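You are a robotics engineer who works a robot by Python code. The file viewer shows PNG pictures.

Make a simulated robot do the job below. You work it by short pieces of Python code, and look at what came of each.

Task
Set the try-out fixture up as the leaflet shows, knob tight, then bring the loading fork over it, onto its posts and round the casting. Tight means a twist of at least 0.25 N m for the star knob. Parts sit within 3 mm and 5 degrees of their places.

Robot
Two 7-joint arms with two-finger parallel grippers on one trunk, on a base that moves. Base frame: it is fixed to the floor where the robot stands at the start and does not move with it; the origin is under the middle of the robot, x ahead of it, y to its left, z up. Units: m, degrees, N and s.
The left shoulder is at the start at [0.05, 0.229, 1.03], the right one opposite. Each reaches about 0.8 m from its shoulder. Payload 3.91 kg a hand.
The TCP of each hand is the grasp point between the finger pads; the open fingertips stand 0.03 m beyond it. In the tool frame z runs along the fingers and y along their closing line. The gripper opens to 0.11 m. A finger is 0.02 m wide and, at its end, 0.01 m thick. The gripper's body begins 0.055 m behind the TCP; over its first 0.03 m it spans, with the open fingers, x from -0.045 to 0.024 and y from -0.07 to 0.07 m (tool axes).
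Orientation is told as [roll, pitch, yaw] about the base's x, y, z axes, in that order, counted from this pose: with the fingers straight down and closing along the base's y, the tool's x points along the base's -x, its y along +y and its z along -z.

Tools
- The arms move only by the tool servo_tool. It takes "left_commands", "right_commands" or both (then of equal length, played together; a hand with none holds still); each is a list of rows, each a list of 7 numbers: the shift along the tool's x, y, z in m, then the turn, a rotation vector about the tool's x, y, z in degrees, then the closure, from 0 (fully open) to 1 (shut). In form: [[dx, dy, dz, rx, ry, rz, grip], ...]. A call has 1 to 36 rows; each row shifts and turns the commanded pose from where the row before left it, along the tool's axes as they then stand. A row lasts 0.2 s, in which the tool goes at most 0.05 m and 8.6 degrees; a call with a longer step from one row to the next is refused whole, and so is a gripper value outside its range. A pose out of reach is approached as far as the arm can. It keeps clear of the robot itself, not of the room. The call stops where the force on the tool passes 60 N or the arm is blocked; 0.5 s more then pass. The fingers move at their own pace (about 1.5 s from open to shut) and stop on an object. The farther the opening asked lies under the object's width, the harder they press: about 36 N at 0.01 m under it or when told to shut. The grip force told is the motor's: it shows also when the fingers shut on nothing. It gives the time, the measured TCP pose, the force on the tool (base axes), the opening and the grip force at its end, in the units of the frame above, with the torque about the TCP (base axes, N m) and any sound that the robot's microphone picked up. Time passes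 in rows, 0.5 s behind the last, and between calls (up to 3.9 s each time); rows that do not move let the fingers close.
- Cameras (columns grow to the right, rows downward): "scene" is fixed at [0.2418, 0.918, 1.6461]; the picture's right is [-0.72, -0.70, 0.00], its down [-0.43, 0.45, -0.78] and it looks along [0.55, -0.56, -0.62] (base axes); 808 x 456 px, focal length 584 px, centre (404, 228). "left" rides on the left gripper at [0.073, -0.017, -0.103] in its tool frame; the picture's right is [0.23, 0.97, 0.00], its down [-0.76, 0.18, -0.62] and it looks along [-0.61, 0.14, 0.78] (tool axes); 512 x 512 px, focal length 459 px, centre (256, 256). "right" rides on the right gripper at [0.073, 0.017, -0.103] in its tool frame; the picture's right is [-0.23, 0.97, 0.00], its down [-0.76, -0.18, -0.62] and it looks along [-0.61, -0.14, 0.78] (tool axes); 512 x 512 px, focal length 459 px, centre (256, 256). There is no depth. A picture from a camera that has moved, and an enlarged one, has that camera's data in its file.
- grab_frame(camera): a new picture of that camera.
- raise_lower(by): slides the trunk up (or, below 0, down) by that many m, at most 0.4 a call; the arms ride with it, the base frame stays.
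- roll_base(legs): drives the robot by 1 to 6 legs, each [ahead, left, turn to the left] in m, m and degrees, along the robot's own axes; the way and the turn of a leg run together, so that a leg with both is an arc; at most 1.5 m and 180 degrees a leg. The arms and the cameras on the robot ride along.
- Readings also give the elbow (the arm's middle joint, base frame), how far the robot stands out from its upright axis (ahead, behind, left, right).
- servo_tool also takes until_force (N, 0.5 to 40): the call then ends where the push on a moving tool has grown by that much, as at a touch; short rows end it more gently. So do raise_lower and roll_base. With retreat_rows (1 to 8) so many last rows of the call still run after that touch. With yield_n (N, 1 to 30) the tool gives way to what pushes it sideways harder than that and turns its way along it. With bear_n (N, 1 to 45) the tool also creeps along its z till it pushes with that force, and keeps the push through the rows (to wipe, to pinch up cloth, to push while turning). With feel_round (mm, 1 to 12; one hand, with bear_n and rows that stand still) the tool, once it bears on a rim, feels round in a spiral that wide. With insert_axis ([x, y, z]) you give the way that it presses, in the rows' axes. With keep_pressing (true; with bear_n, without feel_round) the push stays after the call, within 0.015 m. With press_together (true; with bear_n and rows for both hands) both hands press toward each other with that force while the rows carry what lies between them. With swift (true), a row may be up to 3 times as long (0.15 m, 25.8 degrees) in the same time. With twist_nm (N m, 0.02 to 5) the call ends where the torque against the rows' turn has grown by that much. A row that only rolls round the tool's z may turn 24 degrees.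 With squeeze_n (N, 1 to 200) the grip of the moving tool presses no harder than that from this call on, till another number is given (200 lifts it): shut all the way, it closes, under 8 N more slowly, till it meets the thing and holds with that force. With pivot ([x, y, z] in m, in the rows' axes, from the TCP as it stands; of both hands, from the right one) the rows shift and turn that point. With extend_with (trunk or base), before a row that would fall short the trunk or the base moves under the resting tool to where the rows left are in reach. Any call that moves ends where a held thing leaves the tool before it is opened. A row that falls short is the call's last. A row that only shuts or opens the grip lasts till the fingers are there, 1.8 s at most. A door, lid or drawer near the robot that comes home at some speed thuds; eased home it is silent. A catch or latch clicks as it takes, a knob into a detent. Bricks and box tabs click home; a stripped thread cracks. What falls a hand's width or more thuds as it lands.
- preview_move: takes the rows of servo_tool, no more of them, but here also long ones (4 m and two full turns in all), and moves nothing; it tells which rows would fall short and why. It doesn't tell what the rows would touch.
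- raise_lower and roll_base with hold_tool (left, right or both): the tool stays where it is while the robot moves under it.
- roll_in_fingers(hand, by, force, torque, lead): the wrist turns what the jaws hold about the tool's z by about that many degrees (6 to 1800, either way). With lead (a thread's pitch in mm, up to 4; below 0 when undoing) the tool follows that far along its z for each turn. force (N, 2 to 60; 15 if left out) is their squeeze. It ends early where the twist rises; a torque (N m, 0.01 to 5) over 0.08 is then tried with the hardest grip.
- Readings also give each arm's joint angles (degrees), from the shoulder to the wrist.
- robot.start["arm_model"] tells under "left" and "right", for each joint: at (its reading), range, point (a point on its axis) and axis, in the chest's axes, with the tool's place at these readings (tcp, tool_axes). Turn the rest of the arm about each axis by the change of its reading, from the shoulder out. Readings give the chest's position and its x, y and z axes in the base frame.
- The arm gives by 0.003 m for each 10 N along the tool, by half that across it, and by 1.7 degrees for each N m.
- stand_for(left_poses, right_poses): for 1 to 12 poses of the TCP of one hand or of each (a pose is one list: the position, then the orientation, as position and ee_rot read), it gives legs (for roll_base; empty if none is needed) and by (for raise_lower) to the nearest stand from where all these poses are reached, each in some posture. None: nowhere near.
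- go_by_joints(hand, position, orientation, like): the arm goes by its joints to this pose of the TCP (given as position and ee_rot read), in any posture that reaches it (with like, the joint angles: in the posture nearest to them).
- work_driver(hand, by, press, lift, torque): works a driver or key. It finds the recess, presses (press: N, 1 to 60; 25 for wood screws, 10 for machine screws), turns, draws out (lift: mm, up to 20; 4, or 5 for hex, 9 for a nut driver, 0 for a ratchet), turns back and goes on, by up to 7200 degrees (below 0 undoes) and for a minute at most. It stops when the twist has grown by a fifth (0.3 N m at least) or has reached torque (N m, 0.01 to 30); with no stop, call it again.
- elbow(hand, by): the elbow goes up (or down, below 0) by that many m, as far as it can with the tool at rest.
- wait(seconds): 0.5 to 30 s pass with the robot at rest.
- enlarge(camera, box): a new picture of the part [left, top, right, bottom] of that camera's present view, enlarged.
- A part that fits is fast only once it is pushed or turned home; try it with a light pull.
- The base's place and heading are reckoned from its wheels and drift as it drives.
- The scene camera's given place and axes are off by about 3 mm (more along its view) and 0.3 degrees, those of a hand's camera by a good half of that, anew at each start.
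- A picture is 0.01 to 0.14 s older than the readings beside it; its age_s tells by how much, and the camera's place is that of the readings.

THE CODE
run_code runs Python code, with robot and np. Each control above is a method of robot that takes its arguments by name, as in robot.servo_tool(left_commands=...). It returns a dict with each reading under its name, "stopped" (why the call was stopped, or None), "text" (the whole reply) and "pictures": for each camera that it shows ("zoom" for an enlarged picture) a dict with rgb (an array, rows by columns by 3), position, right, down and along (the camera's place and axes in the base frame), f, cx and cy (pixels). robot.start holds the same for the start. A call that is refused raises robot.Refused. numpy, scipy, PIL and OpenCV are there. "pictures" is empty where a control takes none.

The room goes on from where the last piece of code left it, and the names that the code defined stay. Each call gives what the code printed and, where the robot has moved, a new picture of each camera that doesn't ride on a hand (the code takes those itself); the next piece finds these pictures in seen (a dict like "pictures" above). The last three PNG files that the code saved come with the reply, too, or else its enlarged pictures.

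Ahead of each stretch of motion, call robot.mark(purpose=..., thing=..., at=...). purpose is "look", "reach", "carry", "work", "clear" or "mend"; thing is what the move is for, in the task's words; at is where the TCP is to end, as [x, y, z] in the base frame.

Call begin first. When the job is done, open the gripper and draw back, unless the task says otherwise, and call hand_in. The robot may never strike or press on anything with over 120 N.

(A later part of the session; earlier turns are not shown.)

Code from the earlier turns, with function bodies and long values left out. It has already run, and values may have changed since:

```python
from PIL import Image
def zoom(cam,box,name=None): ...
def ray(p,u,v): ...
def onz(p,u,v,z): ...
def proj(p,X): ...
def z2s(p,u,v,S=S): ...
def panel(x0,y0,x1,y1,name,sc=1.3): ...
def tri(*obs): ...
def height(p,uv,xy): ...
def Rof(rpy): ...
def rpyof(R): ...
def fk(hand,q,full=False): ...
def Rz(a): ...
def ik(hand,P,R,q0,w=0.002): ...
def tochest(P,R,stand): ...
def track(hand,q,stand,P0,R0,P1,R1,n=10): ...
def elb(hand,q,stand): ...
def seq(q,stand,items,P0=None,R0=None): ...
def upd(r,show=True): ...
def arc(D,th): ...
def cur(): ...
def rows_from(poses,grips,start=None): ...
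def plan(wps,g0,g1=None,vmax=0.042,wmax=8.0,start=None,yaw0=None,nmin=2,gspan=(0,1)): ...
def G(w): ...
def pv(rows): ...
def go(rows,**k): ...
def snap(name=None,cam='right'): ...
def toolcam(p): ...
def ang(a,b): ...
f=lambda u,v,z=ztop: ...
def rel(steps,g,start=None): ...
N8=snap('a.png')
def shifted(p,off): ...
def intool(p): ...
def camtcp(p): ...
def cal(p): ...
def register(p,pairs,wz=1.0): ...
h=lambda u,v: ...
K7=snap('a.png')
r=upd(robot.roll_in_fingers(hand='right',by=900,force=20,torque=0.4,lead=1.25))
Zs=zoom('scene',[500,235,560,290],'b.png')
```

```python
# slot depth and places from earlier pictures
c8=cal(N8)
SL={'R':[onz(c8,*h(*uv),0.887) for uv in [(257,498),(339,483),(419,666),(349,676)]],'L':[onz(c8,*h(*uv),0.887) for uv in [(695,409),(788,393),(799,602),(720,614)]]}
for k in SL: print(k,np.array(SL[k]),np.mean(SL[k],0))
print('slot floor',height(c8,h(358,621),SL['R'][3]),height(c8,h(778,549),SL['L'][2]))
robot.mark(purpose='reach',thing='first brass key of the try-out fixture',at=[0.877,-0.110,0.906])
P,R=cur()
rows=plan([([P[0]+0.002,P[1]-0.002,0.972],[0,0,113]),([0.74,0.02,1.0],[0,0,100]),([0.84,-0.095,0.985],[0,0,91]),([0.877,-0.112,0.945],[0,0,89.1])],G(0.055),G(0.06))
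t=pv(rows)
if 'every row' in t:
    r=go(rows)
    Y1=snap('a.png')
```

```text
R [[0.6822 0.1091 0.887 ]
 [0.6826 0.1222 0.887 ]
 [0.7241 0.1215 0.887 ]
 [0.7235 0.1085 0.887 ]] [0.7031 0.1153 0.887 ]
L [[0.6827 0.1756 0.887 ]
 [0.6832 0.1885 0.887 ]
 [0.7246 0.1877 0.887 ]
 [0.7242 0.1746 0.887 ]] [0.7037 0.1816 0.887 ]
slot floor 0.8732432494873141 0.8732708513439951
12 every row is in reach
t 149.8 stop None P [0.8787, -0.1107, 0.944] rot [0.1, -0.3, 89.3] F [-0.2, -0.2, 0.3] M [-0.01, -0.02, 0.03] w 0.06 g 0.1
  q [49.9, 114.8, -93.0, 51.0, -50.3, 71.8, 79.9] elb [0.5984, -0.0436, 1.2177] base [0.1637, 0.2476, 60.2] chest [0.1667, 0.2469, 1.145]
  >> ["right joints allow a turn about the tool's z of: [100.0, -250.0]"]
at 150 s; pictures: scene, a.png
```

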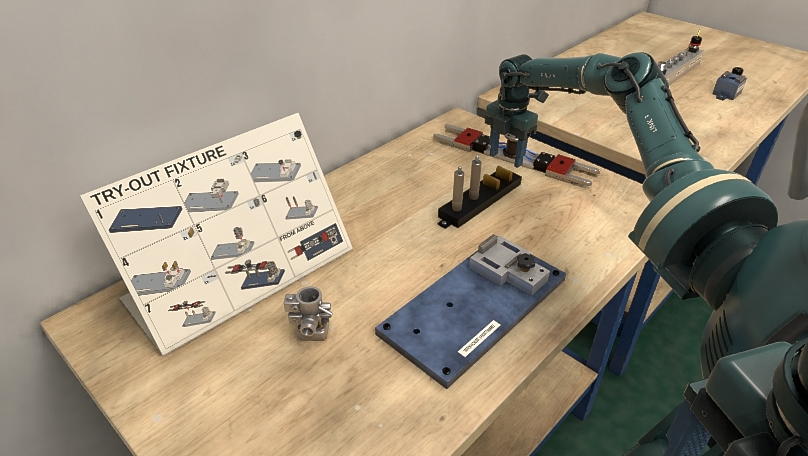

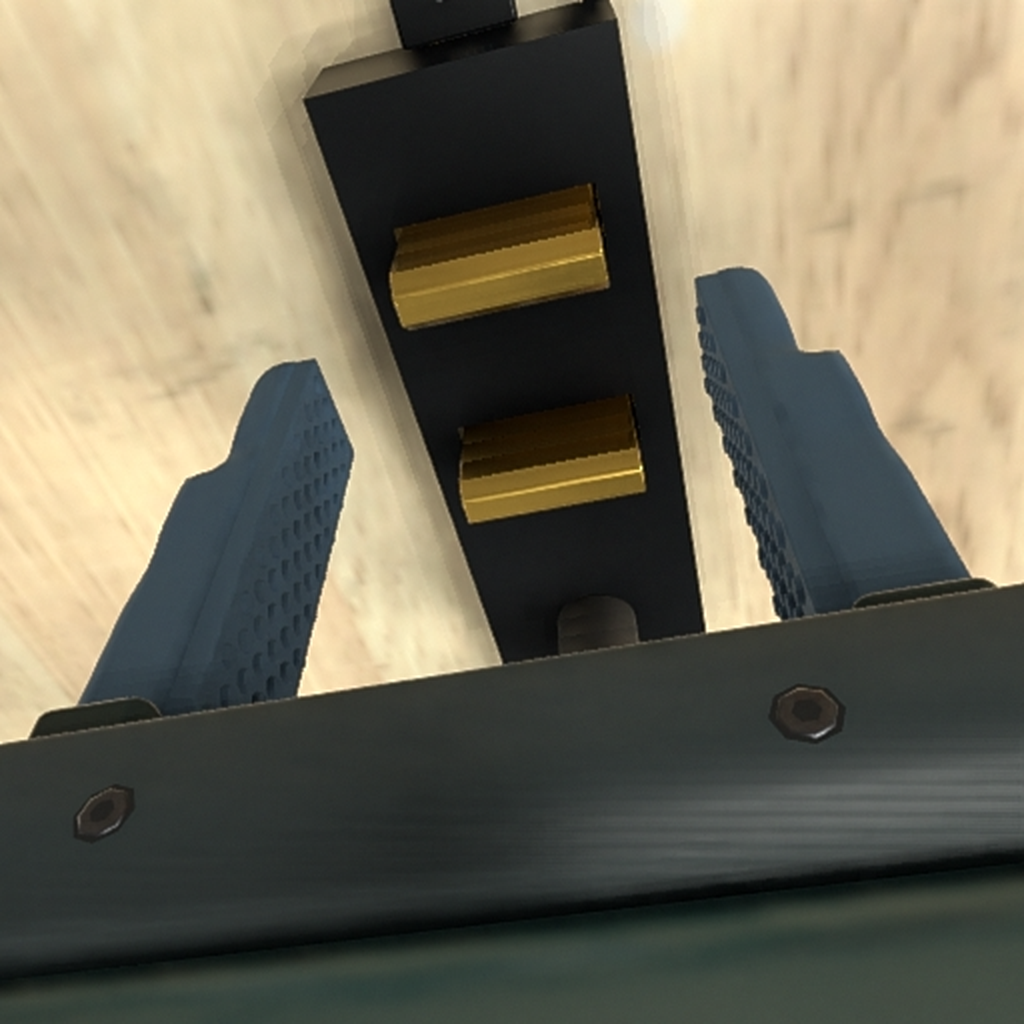

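```python
def zoomb(cam,box,name,gain=1.0,gamma=1.0,size=2):
    p=zoom(cam,box);im=np.clip(255*(p['rgb']/255.)**gamma*gain,0,255).astype('uint8')
    I=Image.fromarray(im)
    if size!=1: I=I.resize((I.width*size,I.height*size),Image.BICUBIC)
    I.save(name);q=dict(p);q['f']=p['f']*size;q['cx']=p['cx']*size;q['cy']=p['cy']*size;q['rgb']=np.array(I);return q
ZY1=zoomb('right',[180,60,320,200],'a.png',gamma=0.7)
ZY2=zoomb('right',[210,175,350,335],'b.png',gamma=0.7)
ZYs=zoomb('scene',[475,155,530,200],'c.png',gamma=0.8,size=1)
```

```text
at 150 s; pictures: a.png, b.png, c.png
```

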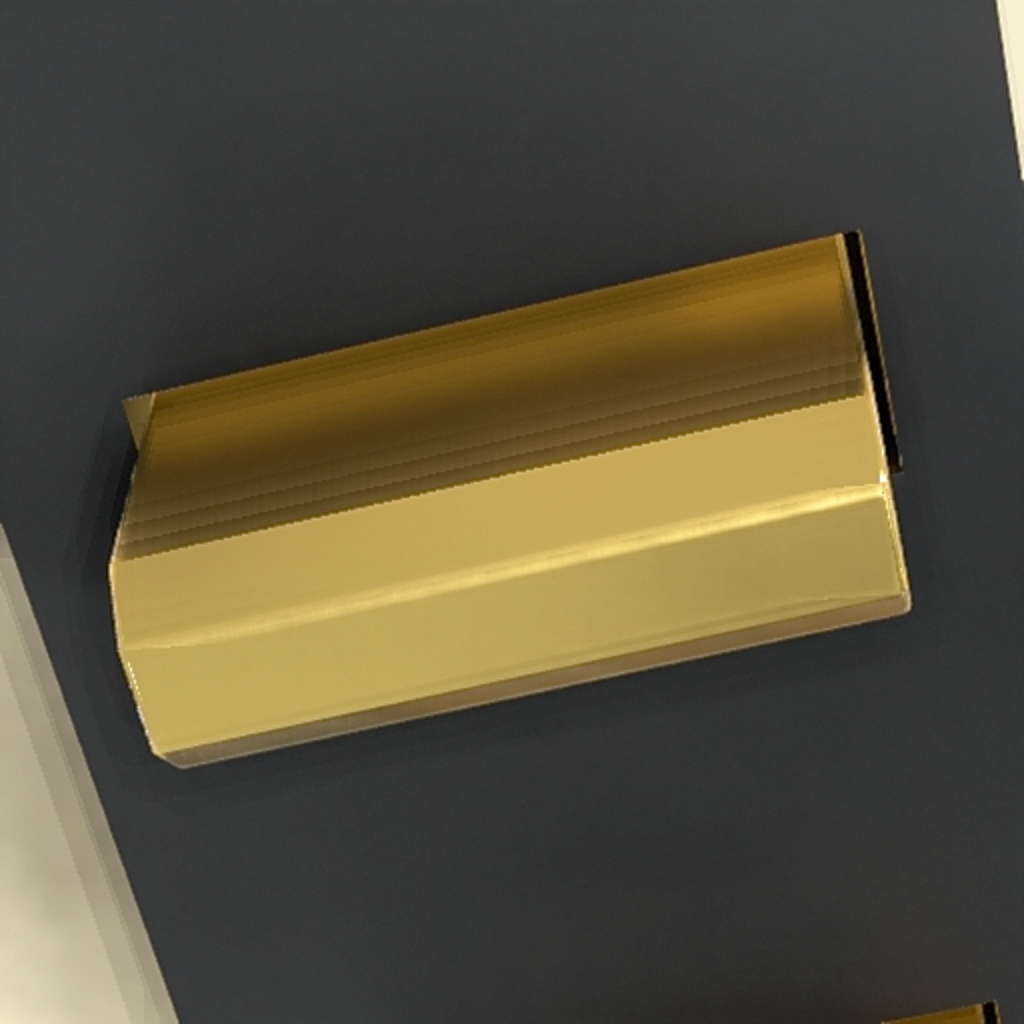

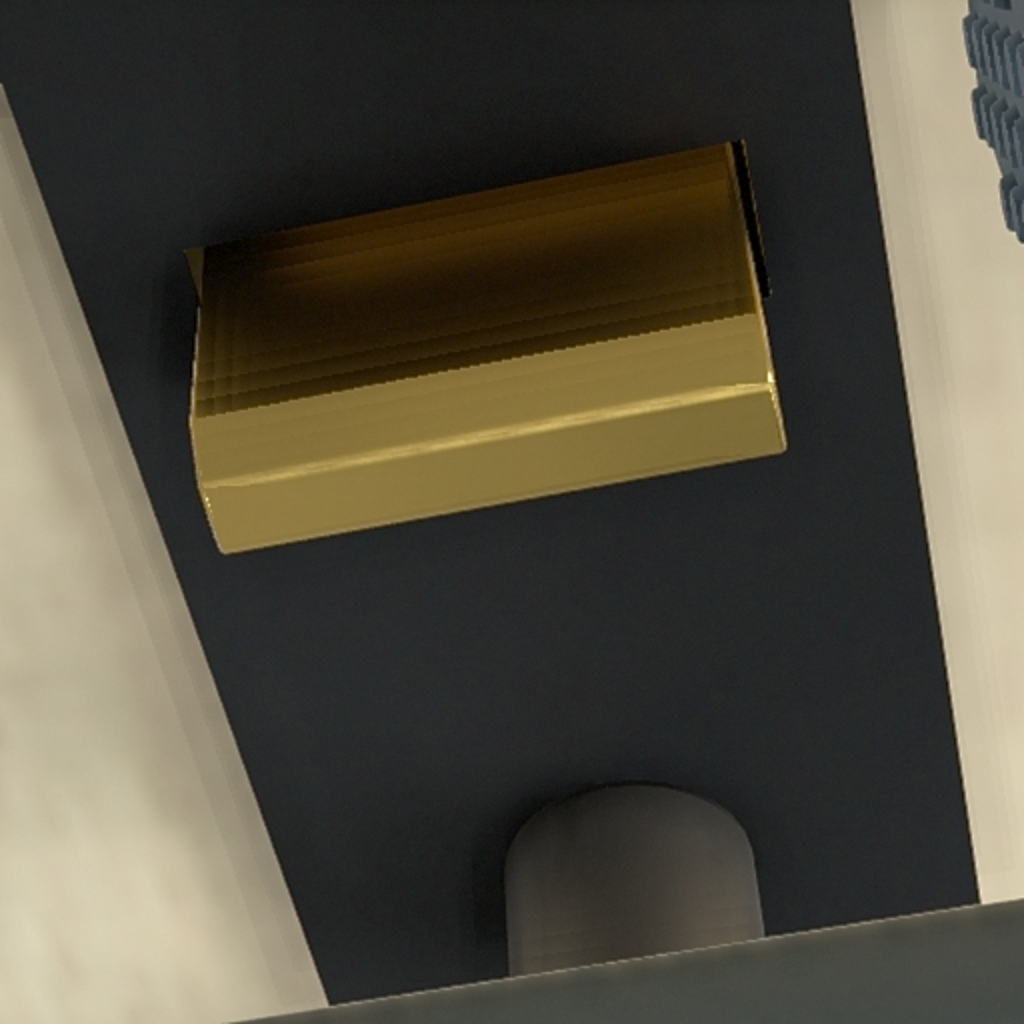

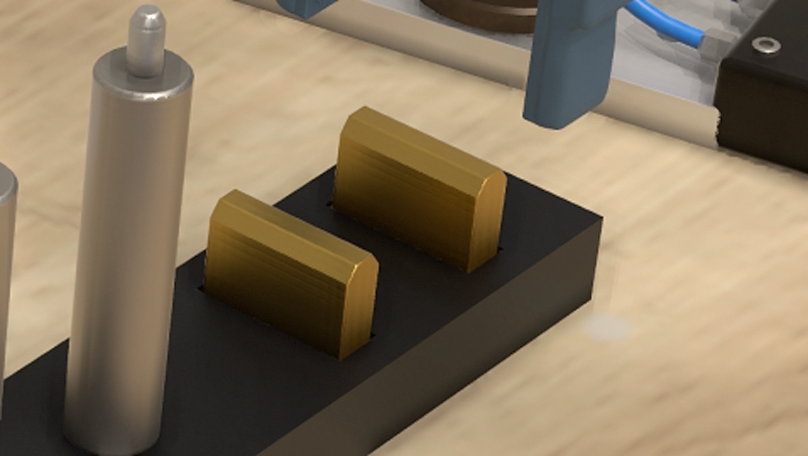

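```python
c=cal(ZY1);c2=cal(ZY2);print(camtcp(Y1)[0],cur()[0])
for z in [0.863,0.864,0.865]:
    a,b,d=[onz(c,*uv,z) for uv in [(121,401),(861,229),(903,469)]];print(z,np.linalg.norm(a-b),np.linalg.norm(d-b),(a+d)/2,ang(b,a),np.linalg.norm(onz(cal(Y1),152,50,z)-onz(cal(Y1),308.5,8.5,z)))
for z in [0.887,0.888,0.889]:
    A=np.array([onz(c,*uv,z) for uv in [(122,651),(888,484),(908,595),(155,752)]]);print(z,A.mean(0),np.linalg.norm(A[0]-A[1]),np.linalg.norm(A[2]-A[1]),ang(A[1],A[0]))
    A=np.array([onz(c2,*uv,z) for uv in [(202,488),(775,382),(787,450),(222,554)]]);print('   ',A.mean(0),np.linalg.norm(A[0]-A[1]),np.linalg.norm(A[2]-A[1]),ang(A[1],A[0]))
print('post near edge',onz(c2,630,783,0.864))
B=onz(ZYs,469,271,0.863);print(height(ZYs,(476,196),B)-0.863);B2=onz(ZYs,497,251,0.863);print(height(ZYs,(492,173),(B+B2)/2)-0.863,np.linalg.norm(B-B2))
```

```text
[ 0.8768 -0.109   0.9434] [ 0.8787 -0.1107  0.944 ]
0.863 0.042284564150417654 0.014019413499095579 [ 0.8787 -0.1118  0.863 ] -0.6117062321422453 0.059813302715033885
0.864 0.042054747445575025 0.013943217954009057 [ 0.8786 -0.1122  0.864 ] -0.6117062321422475 0.05948821727518348
0.865 0.041824930740732506 0.01386702240892254 [ 0.8785 -0.1126  0.865 ] -0.6117062321422483 0.0591631318353333
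0.887 [ 0.8786 -0.1117  0.887 ] 0.03990947818426427 0.006069634287485206 -0.8043457667785855
    [ 0.8791 -0.0614  0.887 ] 0.039947247085002344 0.005923317583082276 -0.7092890656847869
0.888 [ 0.8785 -0.1121  0.888 ] 0.03966003234838716 0.006031697309423993 -0.804345766778587
    [ 0.879  -0.0621  0.888 ] 0.0396975651825204 0.00588629512694152 -0.7092890656847607
0.889 [ 0.8784 -0.1126  0.889 ] 0.03941058651251004 0.005993760331362795 -0.8043457667785887
    [ 0.8789 -0.0629  0.889 ] 0.039447883280038336 0.005849272670800762 -0.7092890656847565
post near edge [ 0.8778 -0.0074  0.864 ]
0.020987124934060075
0.02462492842624553 0.01154253824616676
at 150 s; pictures: none, as the robot has not moved
```

```python
def goto(target,rpy,g0,g1=None,ref=None,via=(),vmax=0.02,**k):
    P,R=cur();d=np.zeros(3) if ref is None else P-ref
    return go(plan([(np.array(p)+d,o) for p,o in via]+[(np.array(target)+d,rpy)],g0,g1,vmax=vmax),**k)
r=goto([0.8786,-0.1079,0.906],[0,0,89.25],G(0.06),G(0.052),ref=camtcp(Y1)[0])
Y2=snap('a.png');print(camtcp(Y2)[0])
ZY3=zoomb('right',[160,110,360,270],'b.png',gamma=0.7)
```

```text
t 151.3 stop None P [0.8785, -0.1095, 0.9077] rot [-0.2, 0.2, 89.3] F [0.4, -0.2, 0.6] M [0.0, -0.05, 0.01] w 0.0513 g 0.0
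  q [52.2, 112.2, -99.7, 50.7, -48.2, 67.0, 79.3] elb [0.6042, -0.0381, 1.2041] base [0.1637, 0.2476, 60.2] chest [0.1668, 0.2468, 1.145]
  >> ["right joints allow a turn about the tool's z of: [100.0, -250.0]"]
[ 0.8769 -0.1095  0.9081]
at 151 s; pictures: scene, a.png, b.png
```

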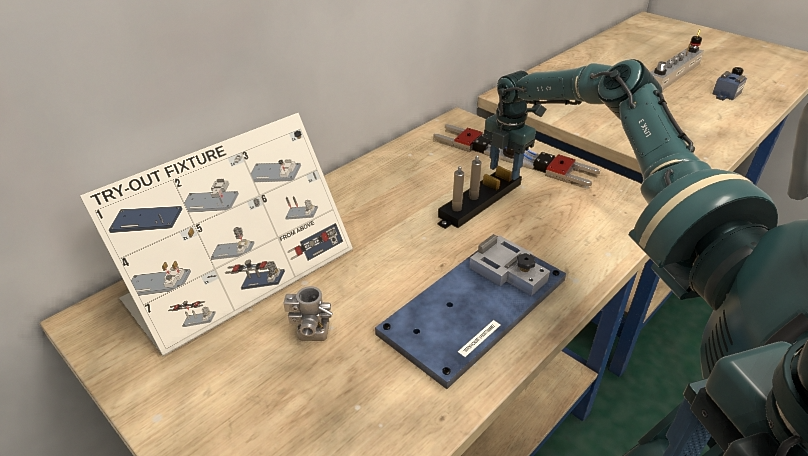

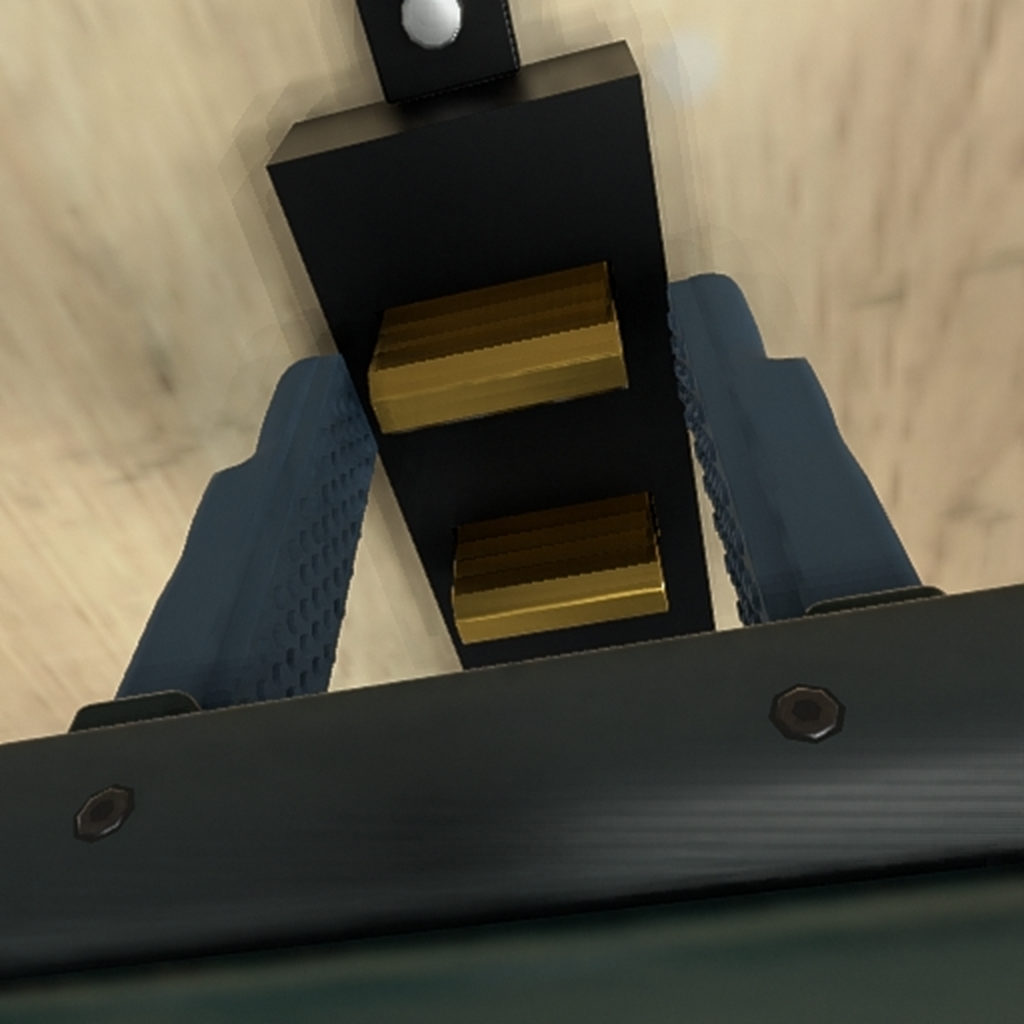

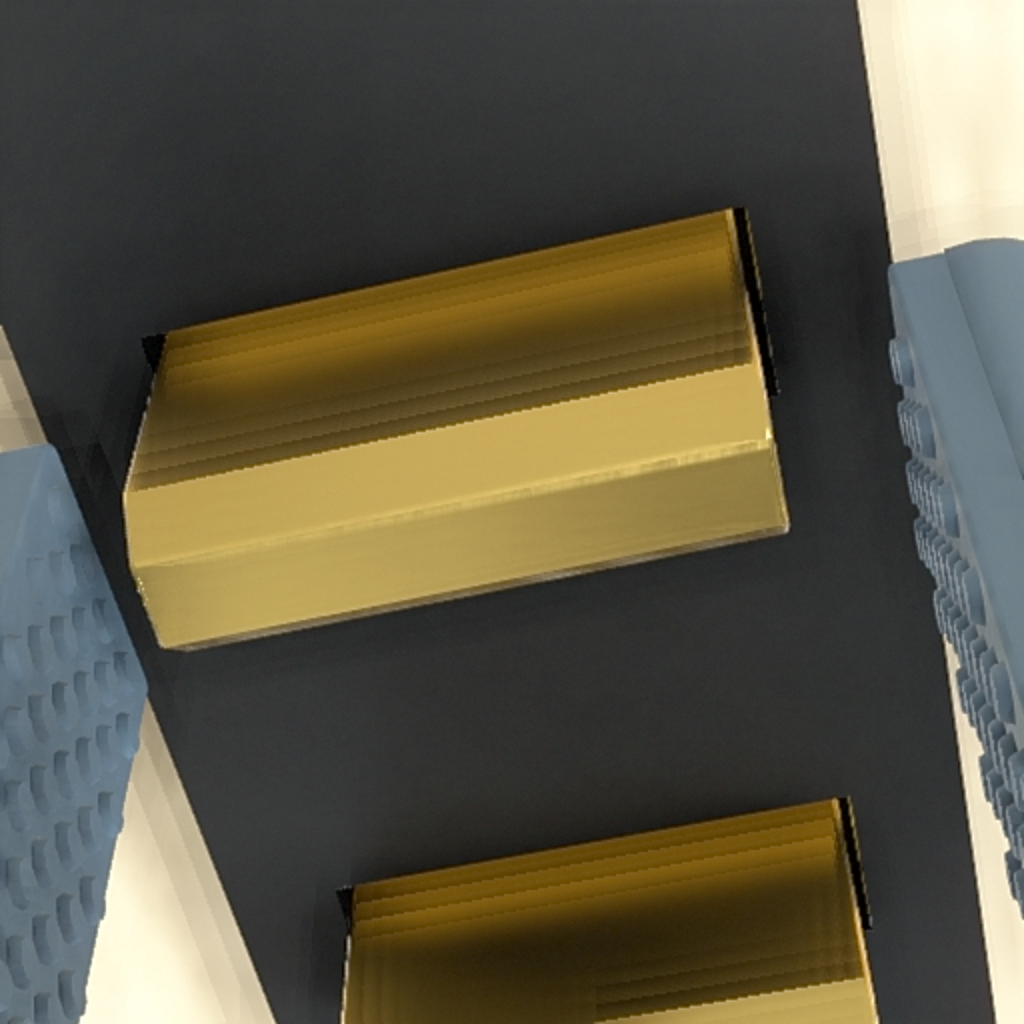

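```python
def keytool(p,uvs,L=0.0397):
    t=intool(p)
    for z in np.arange(0.010,0.03,0.0001):
        A=np.array([onz(t,*uv,z) for uv in uvs])
        if (np.linalg.norm(A[0]-A[1])+np.linalg.norm(A[2]-A[3]))/2>=L: break
    return A.mean(0),ang(A[0],A[1]),ang(A[3],A[2])
print(keytool(ZY3,[(132,569),(774,440),(789,526),(162,645)]))
print(np.mean([onz(intool(ZY3),*uv,0.020) for uv in [(132,569),(774,440),(789,526),(162,645)]],0))
```

```text
(array([ 0.0027, -0.0018,  0.0196]), np.float64(90.18445597831665), np.float64(90.56417550085192))
[ 0.0024 -0.0018  0.02  ]
at 151 s; pictures: none, as the robot has not moved
```

```python
r=go([[-0.0012,-0.0017,0.0015,0,0,0.2,G(0.048)],[0,0,0,0,0,0,G(0.044)],[0,0,0,0,0,0,1]])
Y3=snap();GY=dict(P=(cur()[0]+camtcp(Y3)[0])/2);print(GY)
ZY4=zoomb('right',[160,110,360,270],'b.png',gamma=0.7)
```

```text
t 152.7 stop None P [0.8806, -0.1101, 0.9054] rot [-0.1, 0.2, 88.7] F [0.7, 0.0, -0.7] M [0.03, 0.03, 0.04] w 0.0392 g 35.4
  q [52.3, 111.6, -100.0, 49.9, -47.9, 67.0, 79.6] elb [0.6098, -0.0406, 1.2006] base [0.1637, 0.2476, 60.2] chest [0.1668, 0.2468, 1.145]
  >> ["right joints allow a turn about the tool's z of: [100.0, -250.0]"]
{'P': array([ 0.8797, -0.11  ,  0.9067])}
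at 153 s; pictures: scene, b.png
```

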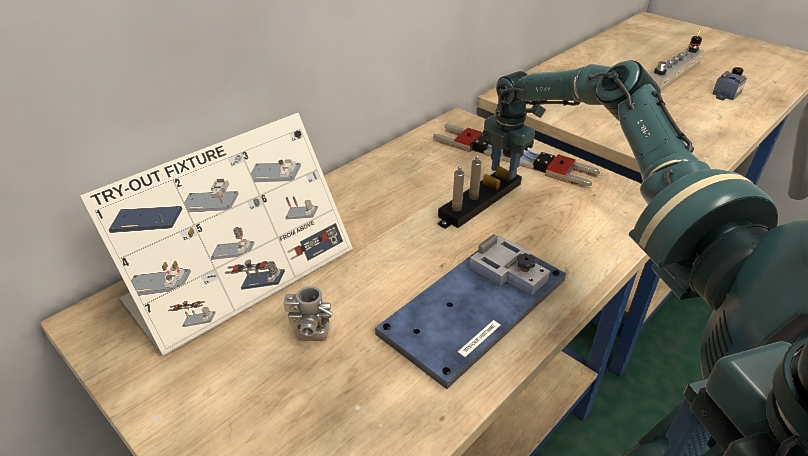

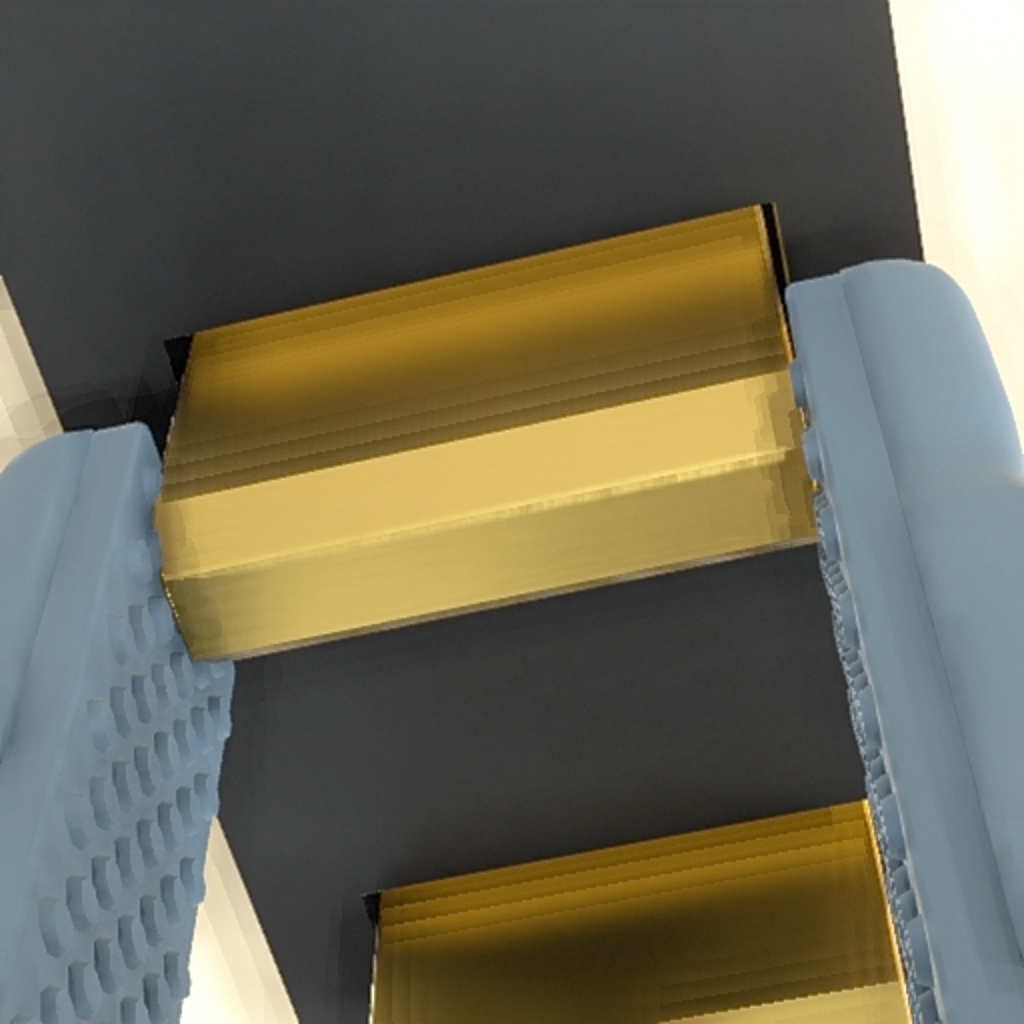

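```python
robot.mark(purpose='carry',thing='first brass key of the try-out fixture',at=[0.7037,0.184,0.924])
P,R=cur()
rows=plan([([P[0],P[1],0.935],[0,0,88.9]),([0.845,-0.095,0.975],[0,0,89]),([0.76,0.04,0.995],[0,0,89.2]),([0.712,0.16,0.985],[0,0,89.3]),([0.7037,0.184,0.962],[0,0,89.3])],1,vmax=0.036)
t=pv(rows)
if 'every row' in t:
    r=go(rows)
    Y4=snap('a.png');print(camtcp(Y4)[0])
    ZY5=zoomb('right',[150,60,370,280],'b.png',gamma=0.8)
    Zs=zoomb('scene',[460,220,540,280],'c.png',size=1)
```

```text
14 every row is in reach
t 156.0 stop None P [0.7029, 0.1825, 0.9618] rot [0.0, 0.1, 89.3] F [-0.6, -0.3, -1.2] M [0.0, -0.03, -0.02] w 0.0392 g 35.6
  q [22.3, 135.2, -56.4, 126.2, -63.8, 49.1, 146.3] elb [0.5552, 0.0047, 1.3417] base [0.1637, 0.2476, 60.2] chest [0.1669, 0.2467, 1.1455]
  >> ["right joints allow a turn about the tool's z of: [40.0, -320.0]"]
[0.6996 0.1833 0.9606]
at 156 s; pictures: scene, a.png, b.png, c.png
```

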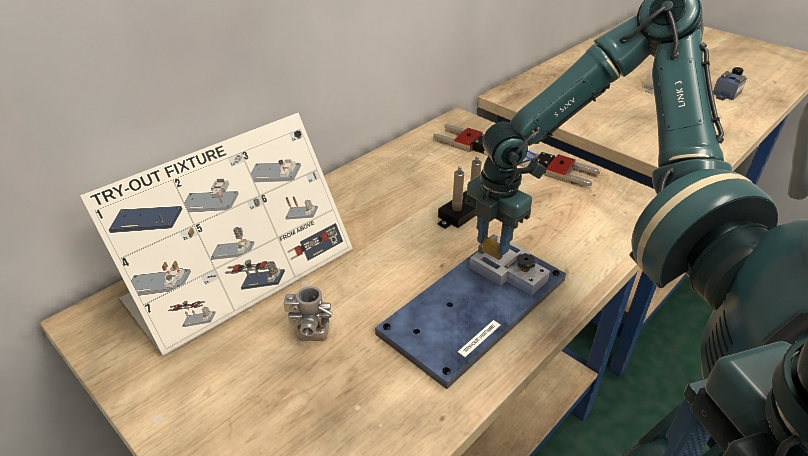

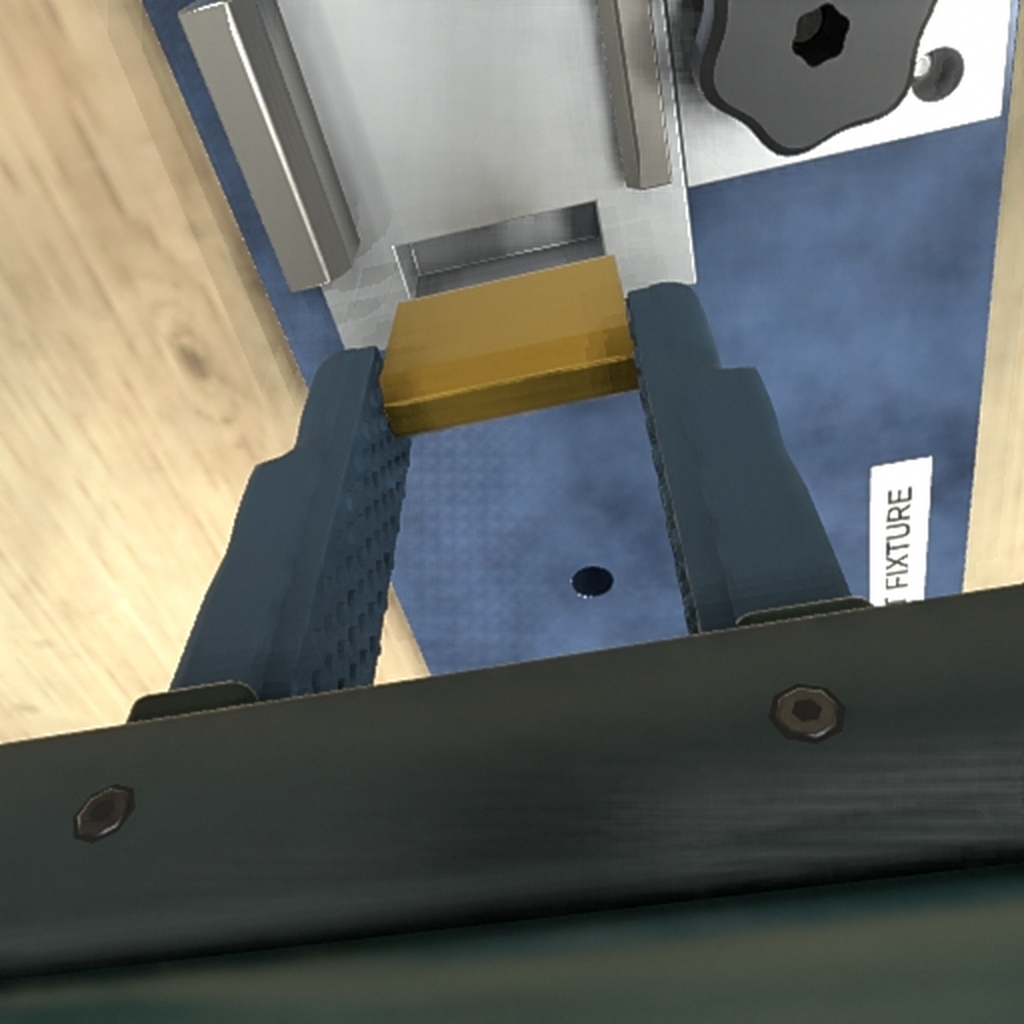

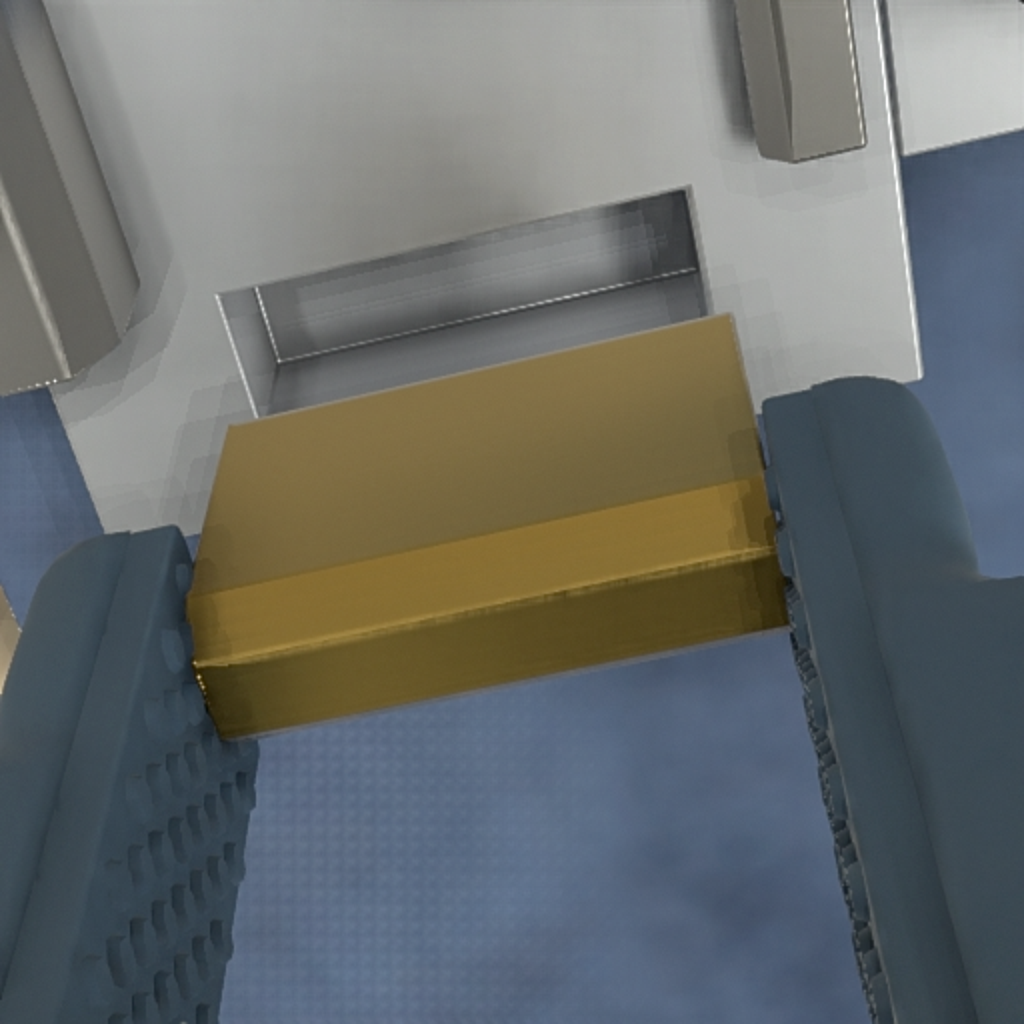

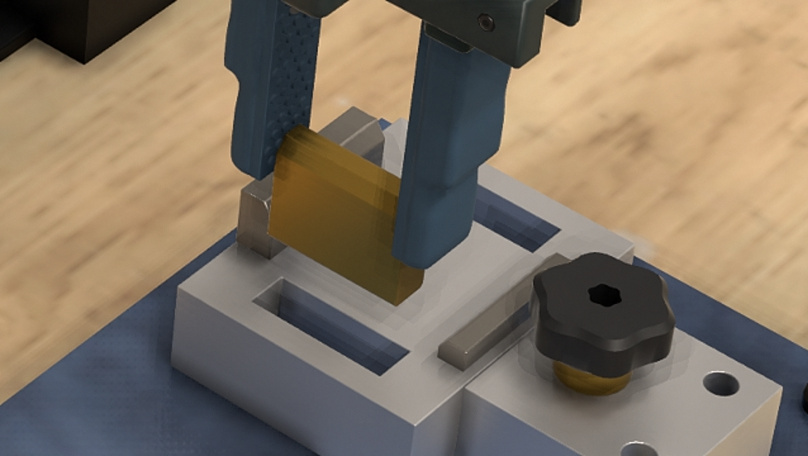

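```python
def onx(p,u,v,x):
    d=ray(p,u,v);o=np.array(p['position']);return o+d*(x-o[0])/d[0]
t=intool(ZY5)
kt=keytool(ZY5,[(195,665),(778,549),(791,626),(222,739)]);print('key top',kt)
kb=[onx(t,*uv,kt[0][0]+0.0058) for uv in [(229,427),(734,313)]];print('key bottom near',kb,np.linalg.norm(kb[0]-kb[1]))
for z in [0.073,0.0742,0.0755]:
    s=[onz(t,*uv,z) for uv in [(217,294),(691,185)]];print(z,s,np.linalg.norm(s[0]-s[1]),ang(*s))
print('wall corner',onz(t,139,285,0.0742),'lip',onz(t,762,156,0.0742),'body corner',onz(t,922,378,0.0742))
print('post hole',onz(cal(Y4),592/2,581/2,0.8598)-camtcp(Y4)[0],'slot',onz(cal(ZY5),217,294,0.8865)-camtcp(Y4)[0],onz(cal(ZY5),691,185,0.8865)-camtcp(Y4)[0])
# scene check
zb=0.8862+ (0.9612-0.887) - kb[0][2]
print([onz(Zs,*uv,zb) for uv in [(267,233),(396,306)]],[onz(Zs,*uv,0.8862) for uv in [(251,302),(380,376),(411,351),(281,276)]])
```

```text
key top (array([ 0.0016, -0.0001,  0.0194]), np.float64(90.24632546568337), np.float64(89.93233237674448))
key bottom near [array([ 0.0074, -0.0198,  0.05  ]), array([0.0074, 0.0201, 0.0507])] 0.03988502558538759
0.073 [array([ 0.0094, -0.0225,  0.073 ]), array([0.0095, 0.0188, 0.073 ])] 0.04135027353414561 89.90930185620438
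0.0742 [array([ 0.009 , -0.0228,  0.0742]), array([0.009 , 0.0188, 0.0742])] 0.041630667035415875 89.9093018562044
0.0755 [array([ 0.0085, -0.0231,  0.0755]), array([0.0086, 0.0189, 0.0755])] 0.041934426661792 89.90930185620438
wall corner [ 0.0113 -0.0291  0.0742] lip [0.0101 0.025  0.0742] body corner [-0.0127  0.0359  0.0742]
post hole [ 0.0038  0.1151 -0.1008] slot [ 0.0227 -0.0094 -0.0741] [-0.0189 -0.0089 -0.0741]
[array([0.7297, 0.1988, 0.9104]), array([0.6893, 0.1985, 0.9104])] [array([0.7318, 0.1996, 0.8862]), array([0.6909, 0.1991, 0.8862]), array([0.6909, 0.1861, 0.8862]), array([0.7325, 0.1862, 0.8862])]
at 156 s; pictures: none, as the robot has not moved
```

```python
r=go([[0.0003,-0.0012,0.006,0,0,0,1],[0.0002,-0.0008,0.009,0,0,0,1],[0,0,0.006,0,0,0,1]])
Y5=snap()
ZY6=zoomb('right',[150,60,370,280],'b.png',gamma=0.8)
Zs=zoomb('scene',[465,235,525,280],'c.png',size=1)
```

```text
t 157.0 stop None P [0.7046, 0.1827, 0.9405] rot [0.0, 0.1, 89.3] F [0.2, -0.2, -1.8] M [0.03, 0.03, 0.0] w 0.0392 g 35.3
  q [19.8, 132.6, -57.7, 125.5, -66.8, 45.8, 148.0] elb [0.5677, 0.0062, 1.3377] base [0.1637, 0.2476, 60.2] chest [0.1668, 0.2468, 1.1455]
  >> ["right joints allow a turn about the tool's z of: [50.0, -320.0]"]
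at 157 s; pictures: scene, b.png, c.png
```

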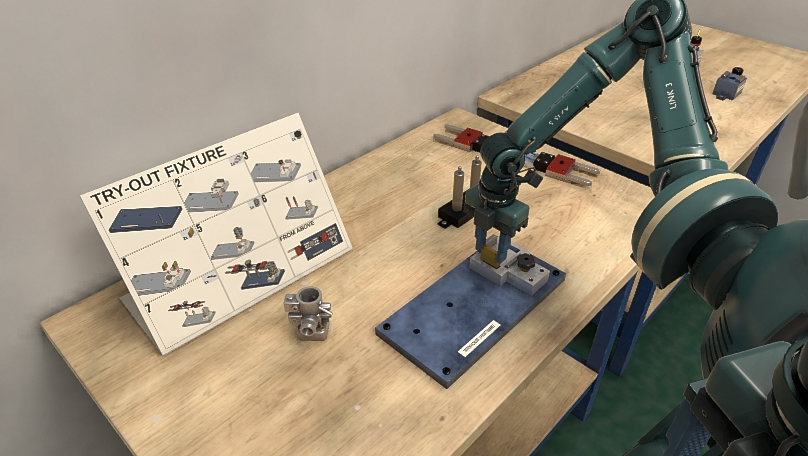

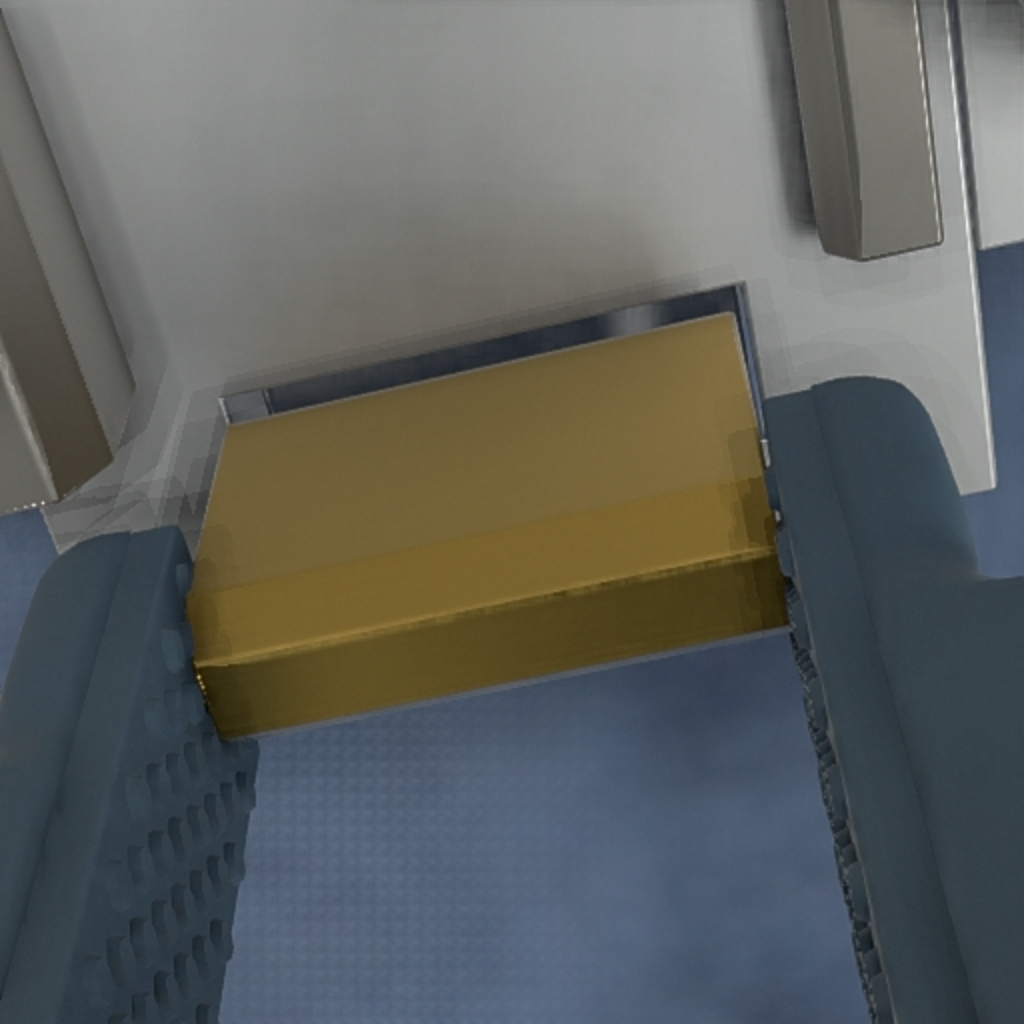

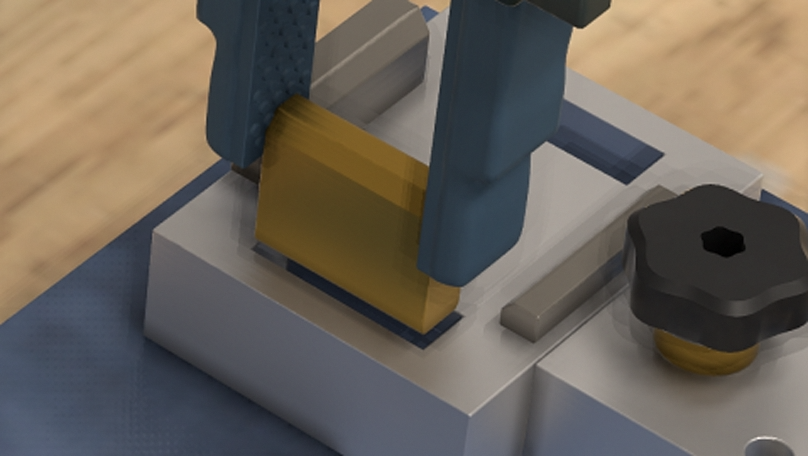

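```python
r=go([[0.0003,0,0.002,0,0,0,1],[0,0,0.002,0,0,0,1]]+[[0,0,0.003,0,0,0,1]]*3+[[0,0,0.0015,0,0,0,1]]*5,until_force=5)
Zs=zoomb('scene',[465,235,525,280],'c.png',size=1)
```

```text
t 158.2 stop stopped in row 4 (right hand): the force on the tool changed by as much as was asked; the commanded pose now lies on the row's line, as far along as the tool got P [0.7044, 0.1823, 0.9397] rot [0.0, 0.2, 89.3] F [0.3, -0.2, 0.8] M [-0.02, -0.03, -0.01] w 0.0392 g 35.7
  q [19.6, 132.4, -57.9, 125.4, -67.0, 45.5, 148.0] elb [0.5718, 0.0089, 1.336] base [0.1637, 0.2476, 60.2] chest [0.1667, 0.2468, 1.1455]
  >> ["right joints allow a turn about the tool's z of: [50.0, -320.0]", "stopped in row 4 (right hand): the force on the tool changed by as much as was asked; the commanded pose now lies on the row's line, as far along as the tool got"]
at 158 s; pictures: scene, c.png
```

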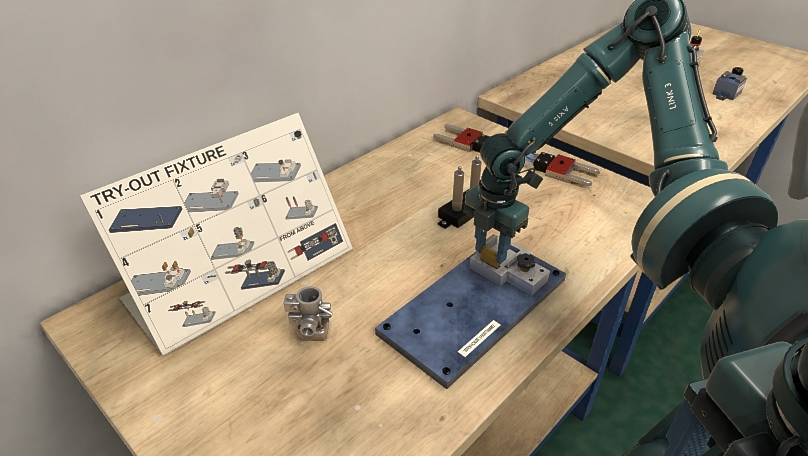

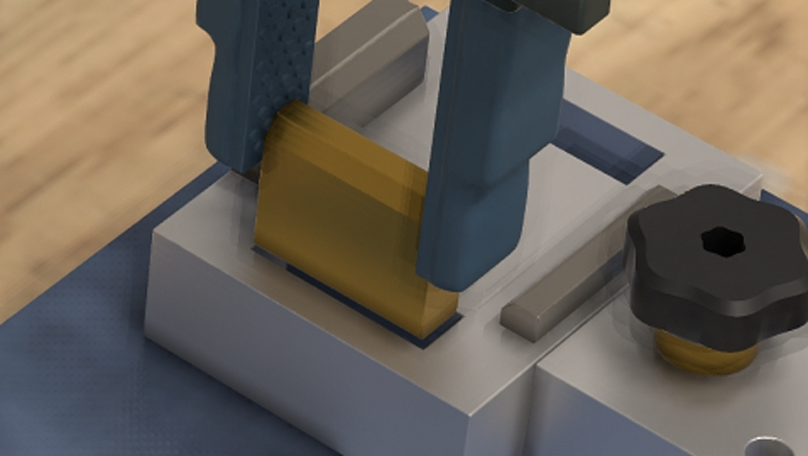

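```python
Y6=snap()
ZY7=zoomb('right',[170,100,340,250],'a.png',gamma=0.8)
ZY8=zoomb('right',[170,130,256,216],'b.png',gamma=0.8)
Zs=zoomb('scene',[478,245,508,270],'c.png',size=1,gamma=0.7)
```

```text
at 158 s; pictures: a.png, b.png, c.png
```

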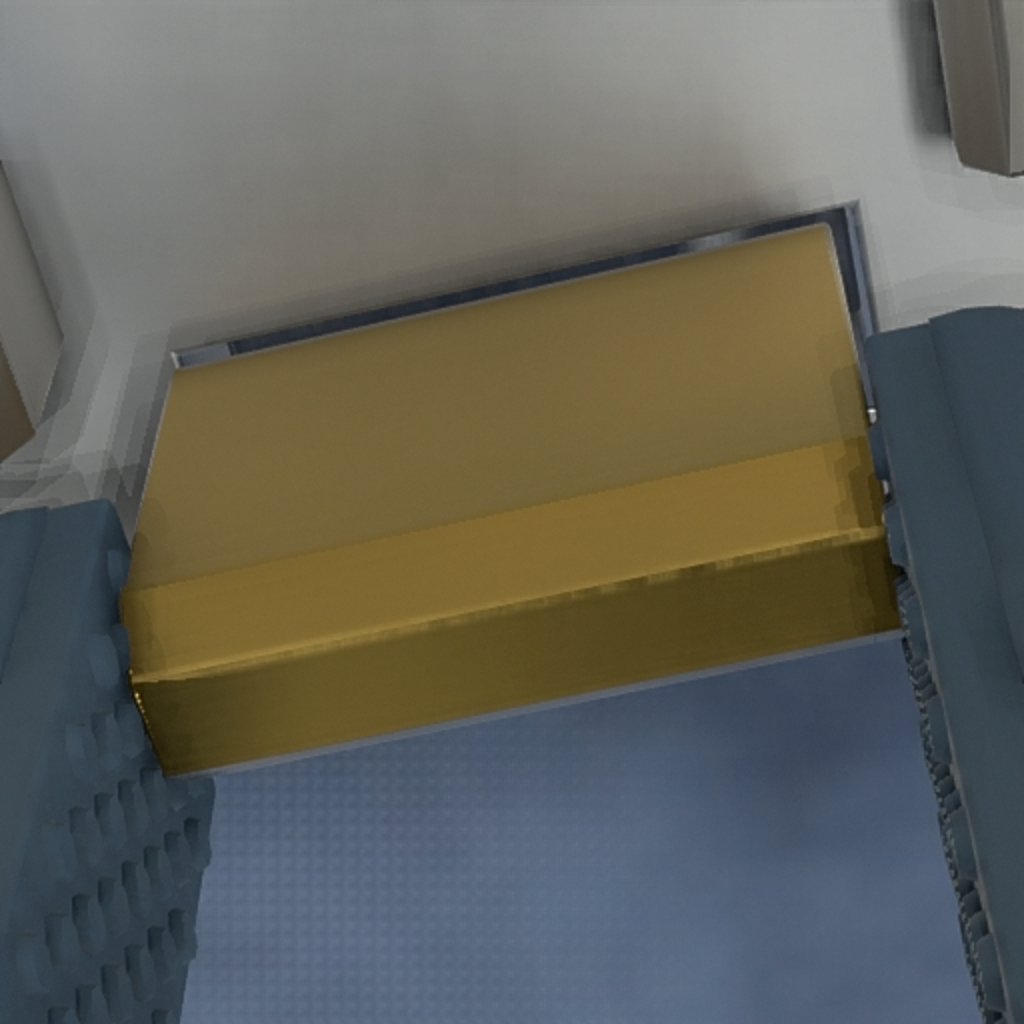

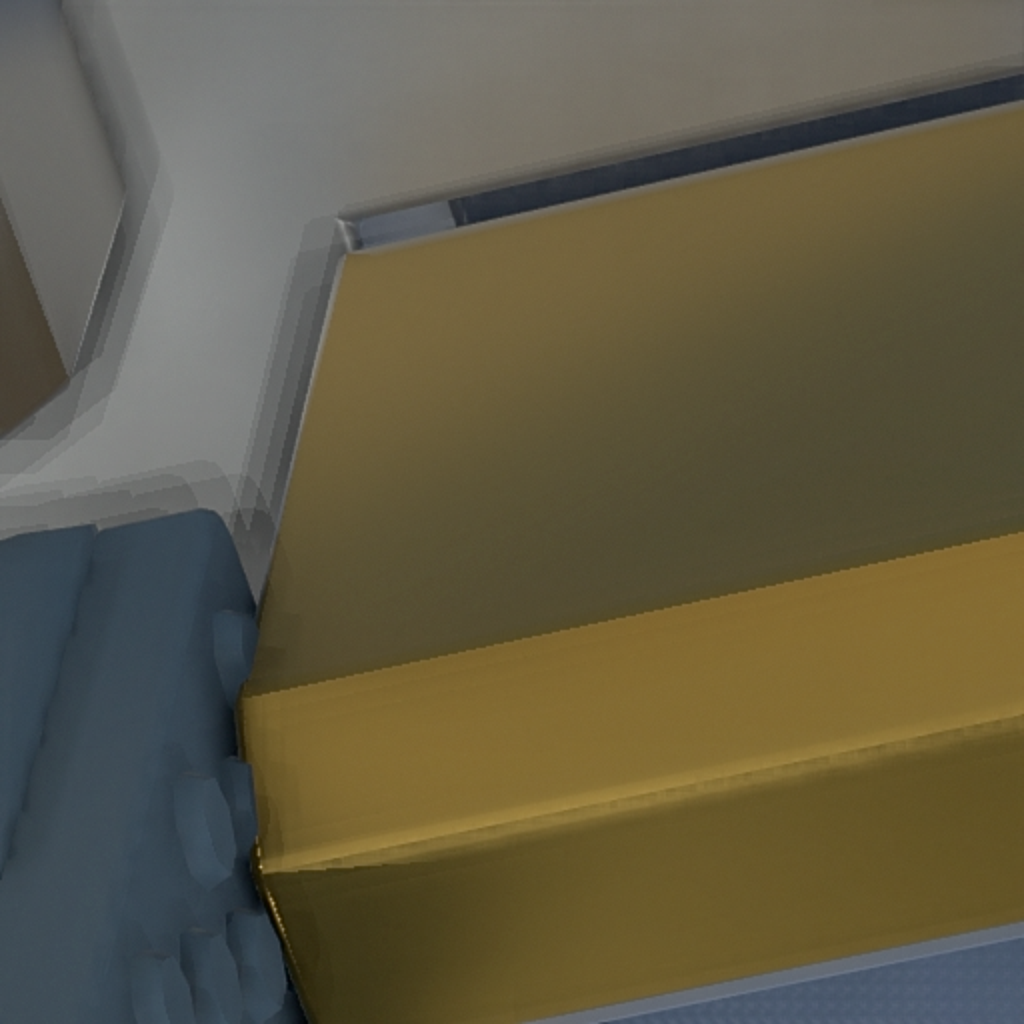

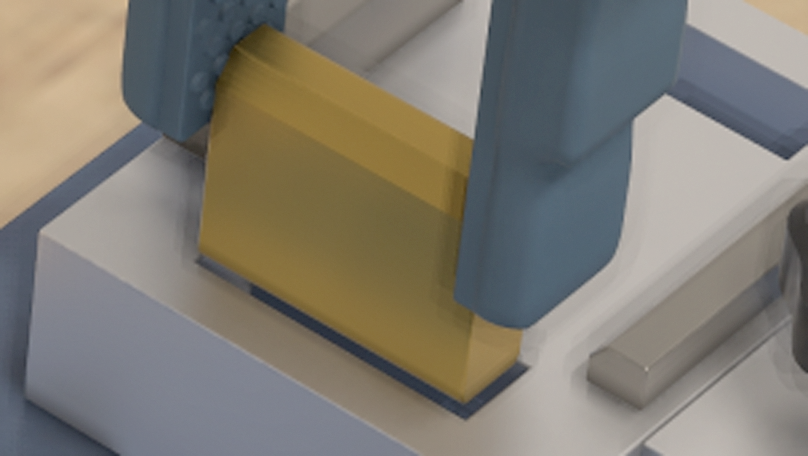

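```python
r=go([[0,0.001,-0.0005,0,0,0,1],[0,0,0.0008,0,0,0,1],[0,0,0.002,0,0,0,1]]+[[0,0,0.003,0,0,0,1]]*3+[[0,0,0.0015,0,0,0,1]]*4,until_force=5)
Zs=zoomb('scene',[465,235,525,280],'c.png',size=1)
```

```text
t 160.8 stop stopped in row 10 (right hand): the force on the tool changed by as much as was asked; the commanded pose now lies on the row's line, as far along as the tool got P [0.7043, 0.1822, 0.9248] rot [0.0, 0.1, 89.3] F [0.3, -0.3, -0.1] M [0.02, -0.03, 0.01] w 0.0392 g 34.9
  q [17.8, 130.8, -58.5, 125.3, -69.2, 43.2, 149.7] elb [0.5763, 0.0132, 1.3281] base [0.1637, 0.2476, 60.2] chest [0.1668, 0.2469, 1.1455]
  >> ["right joints allow a turn about the tool's z of: [60.0, -320.0]", "stopped in row 10 (right hand): the force on the tool changed by as much as was asked; the commanded pose now lies on the row's line, as far along as the tool got"]
at 161 s; pictures: scene, c.png
```

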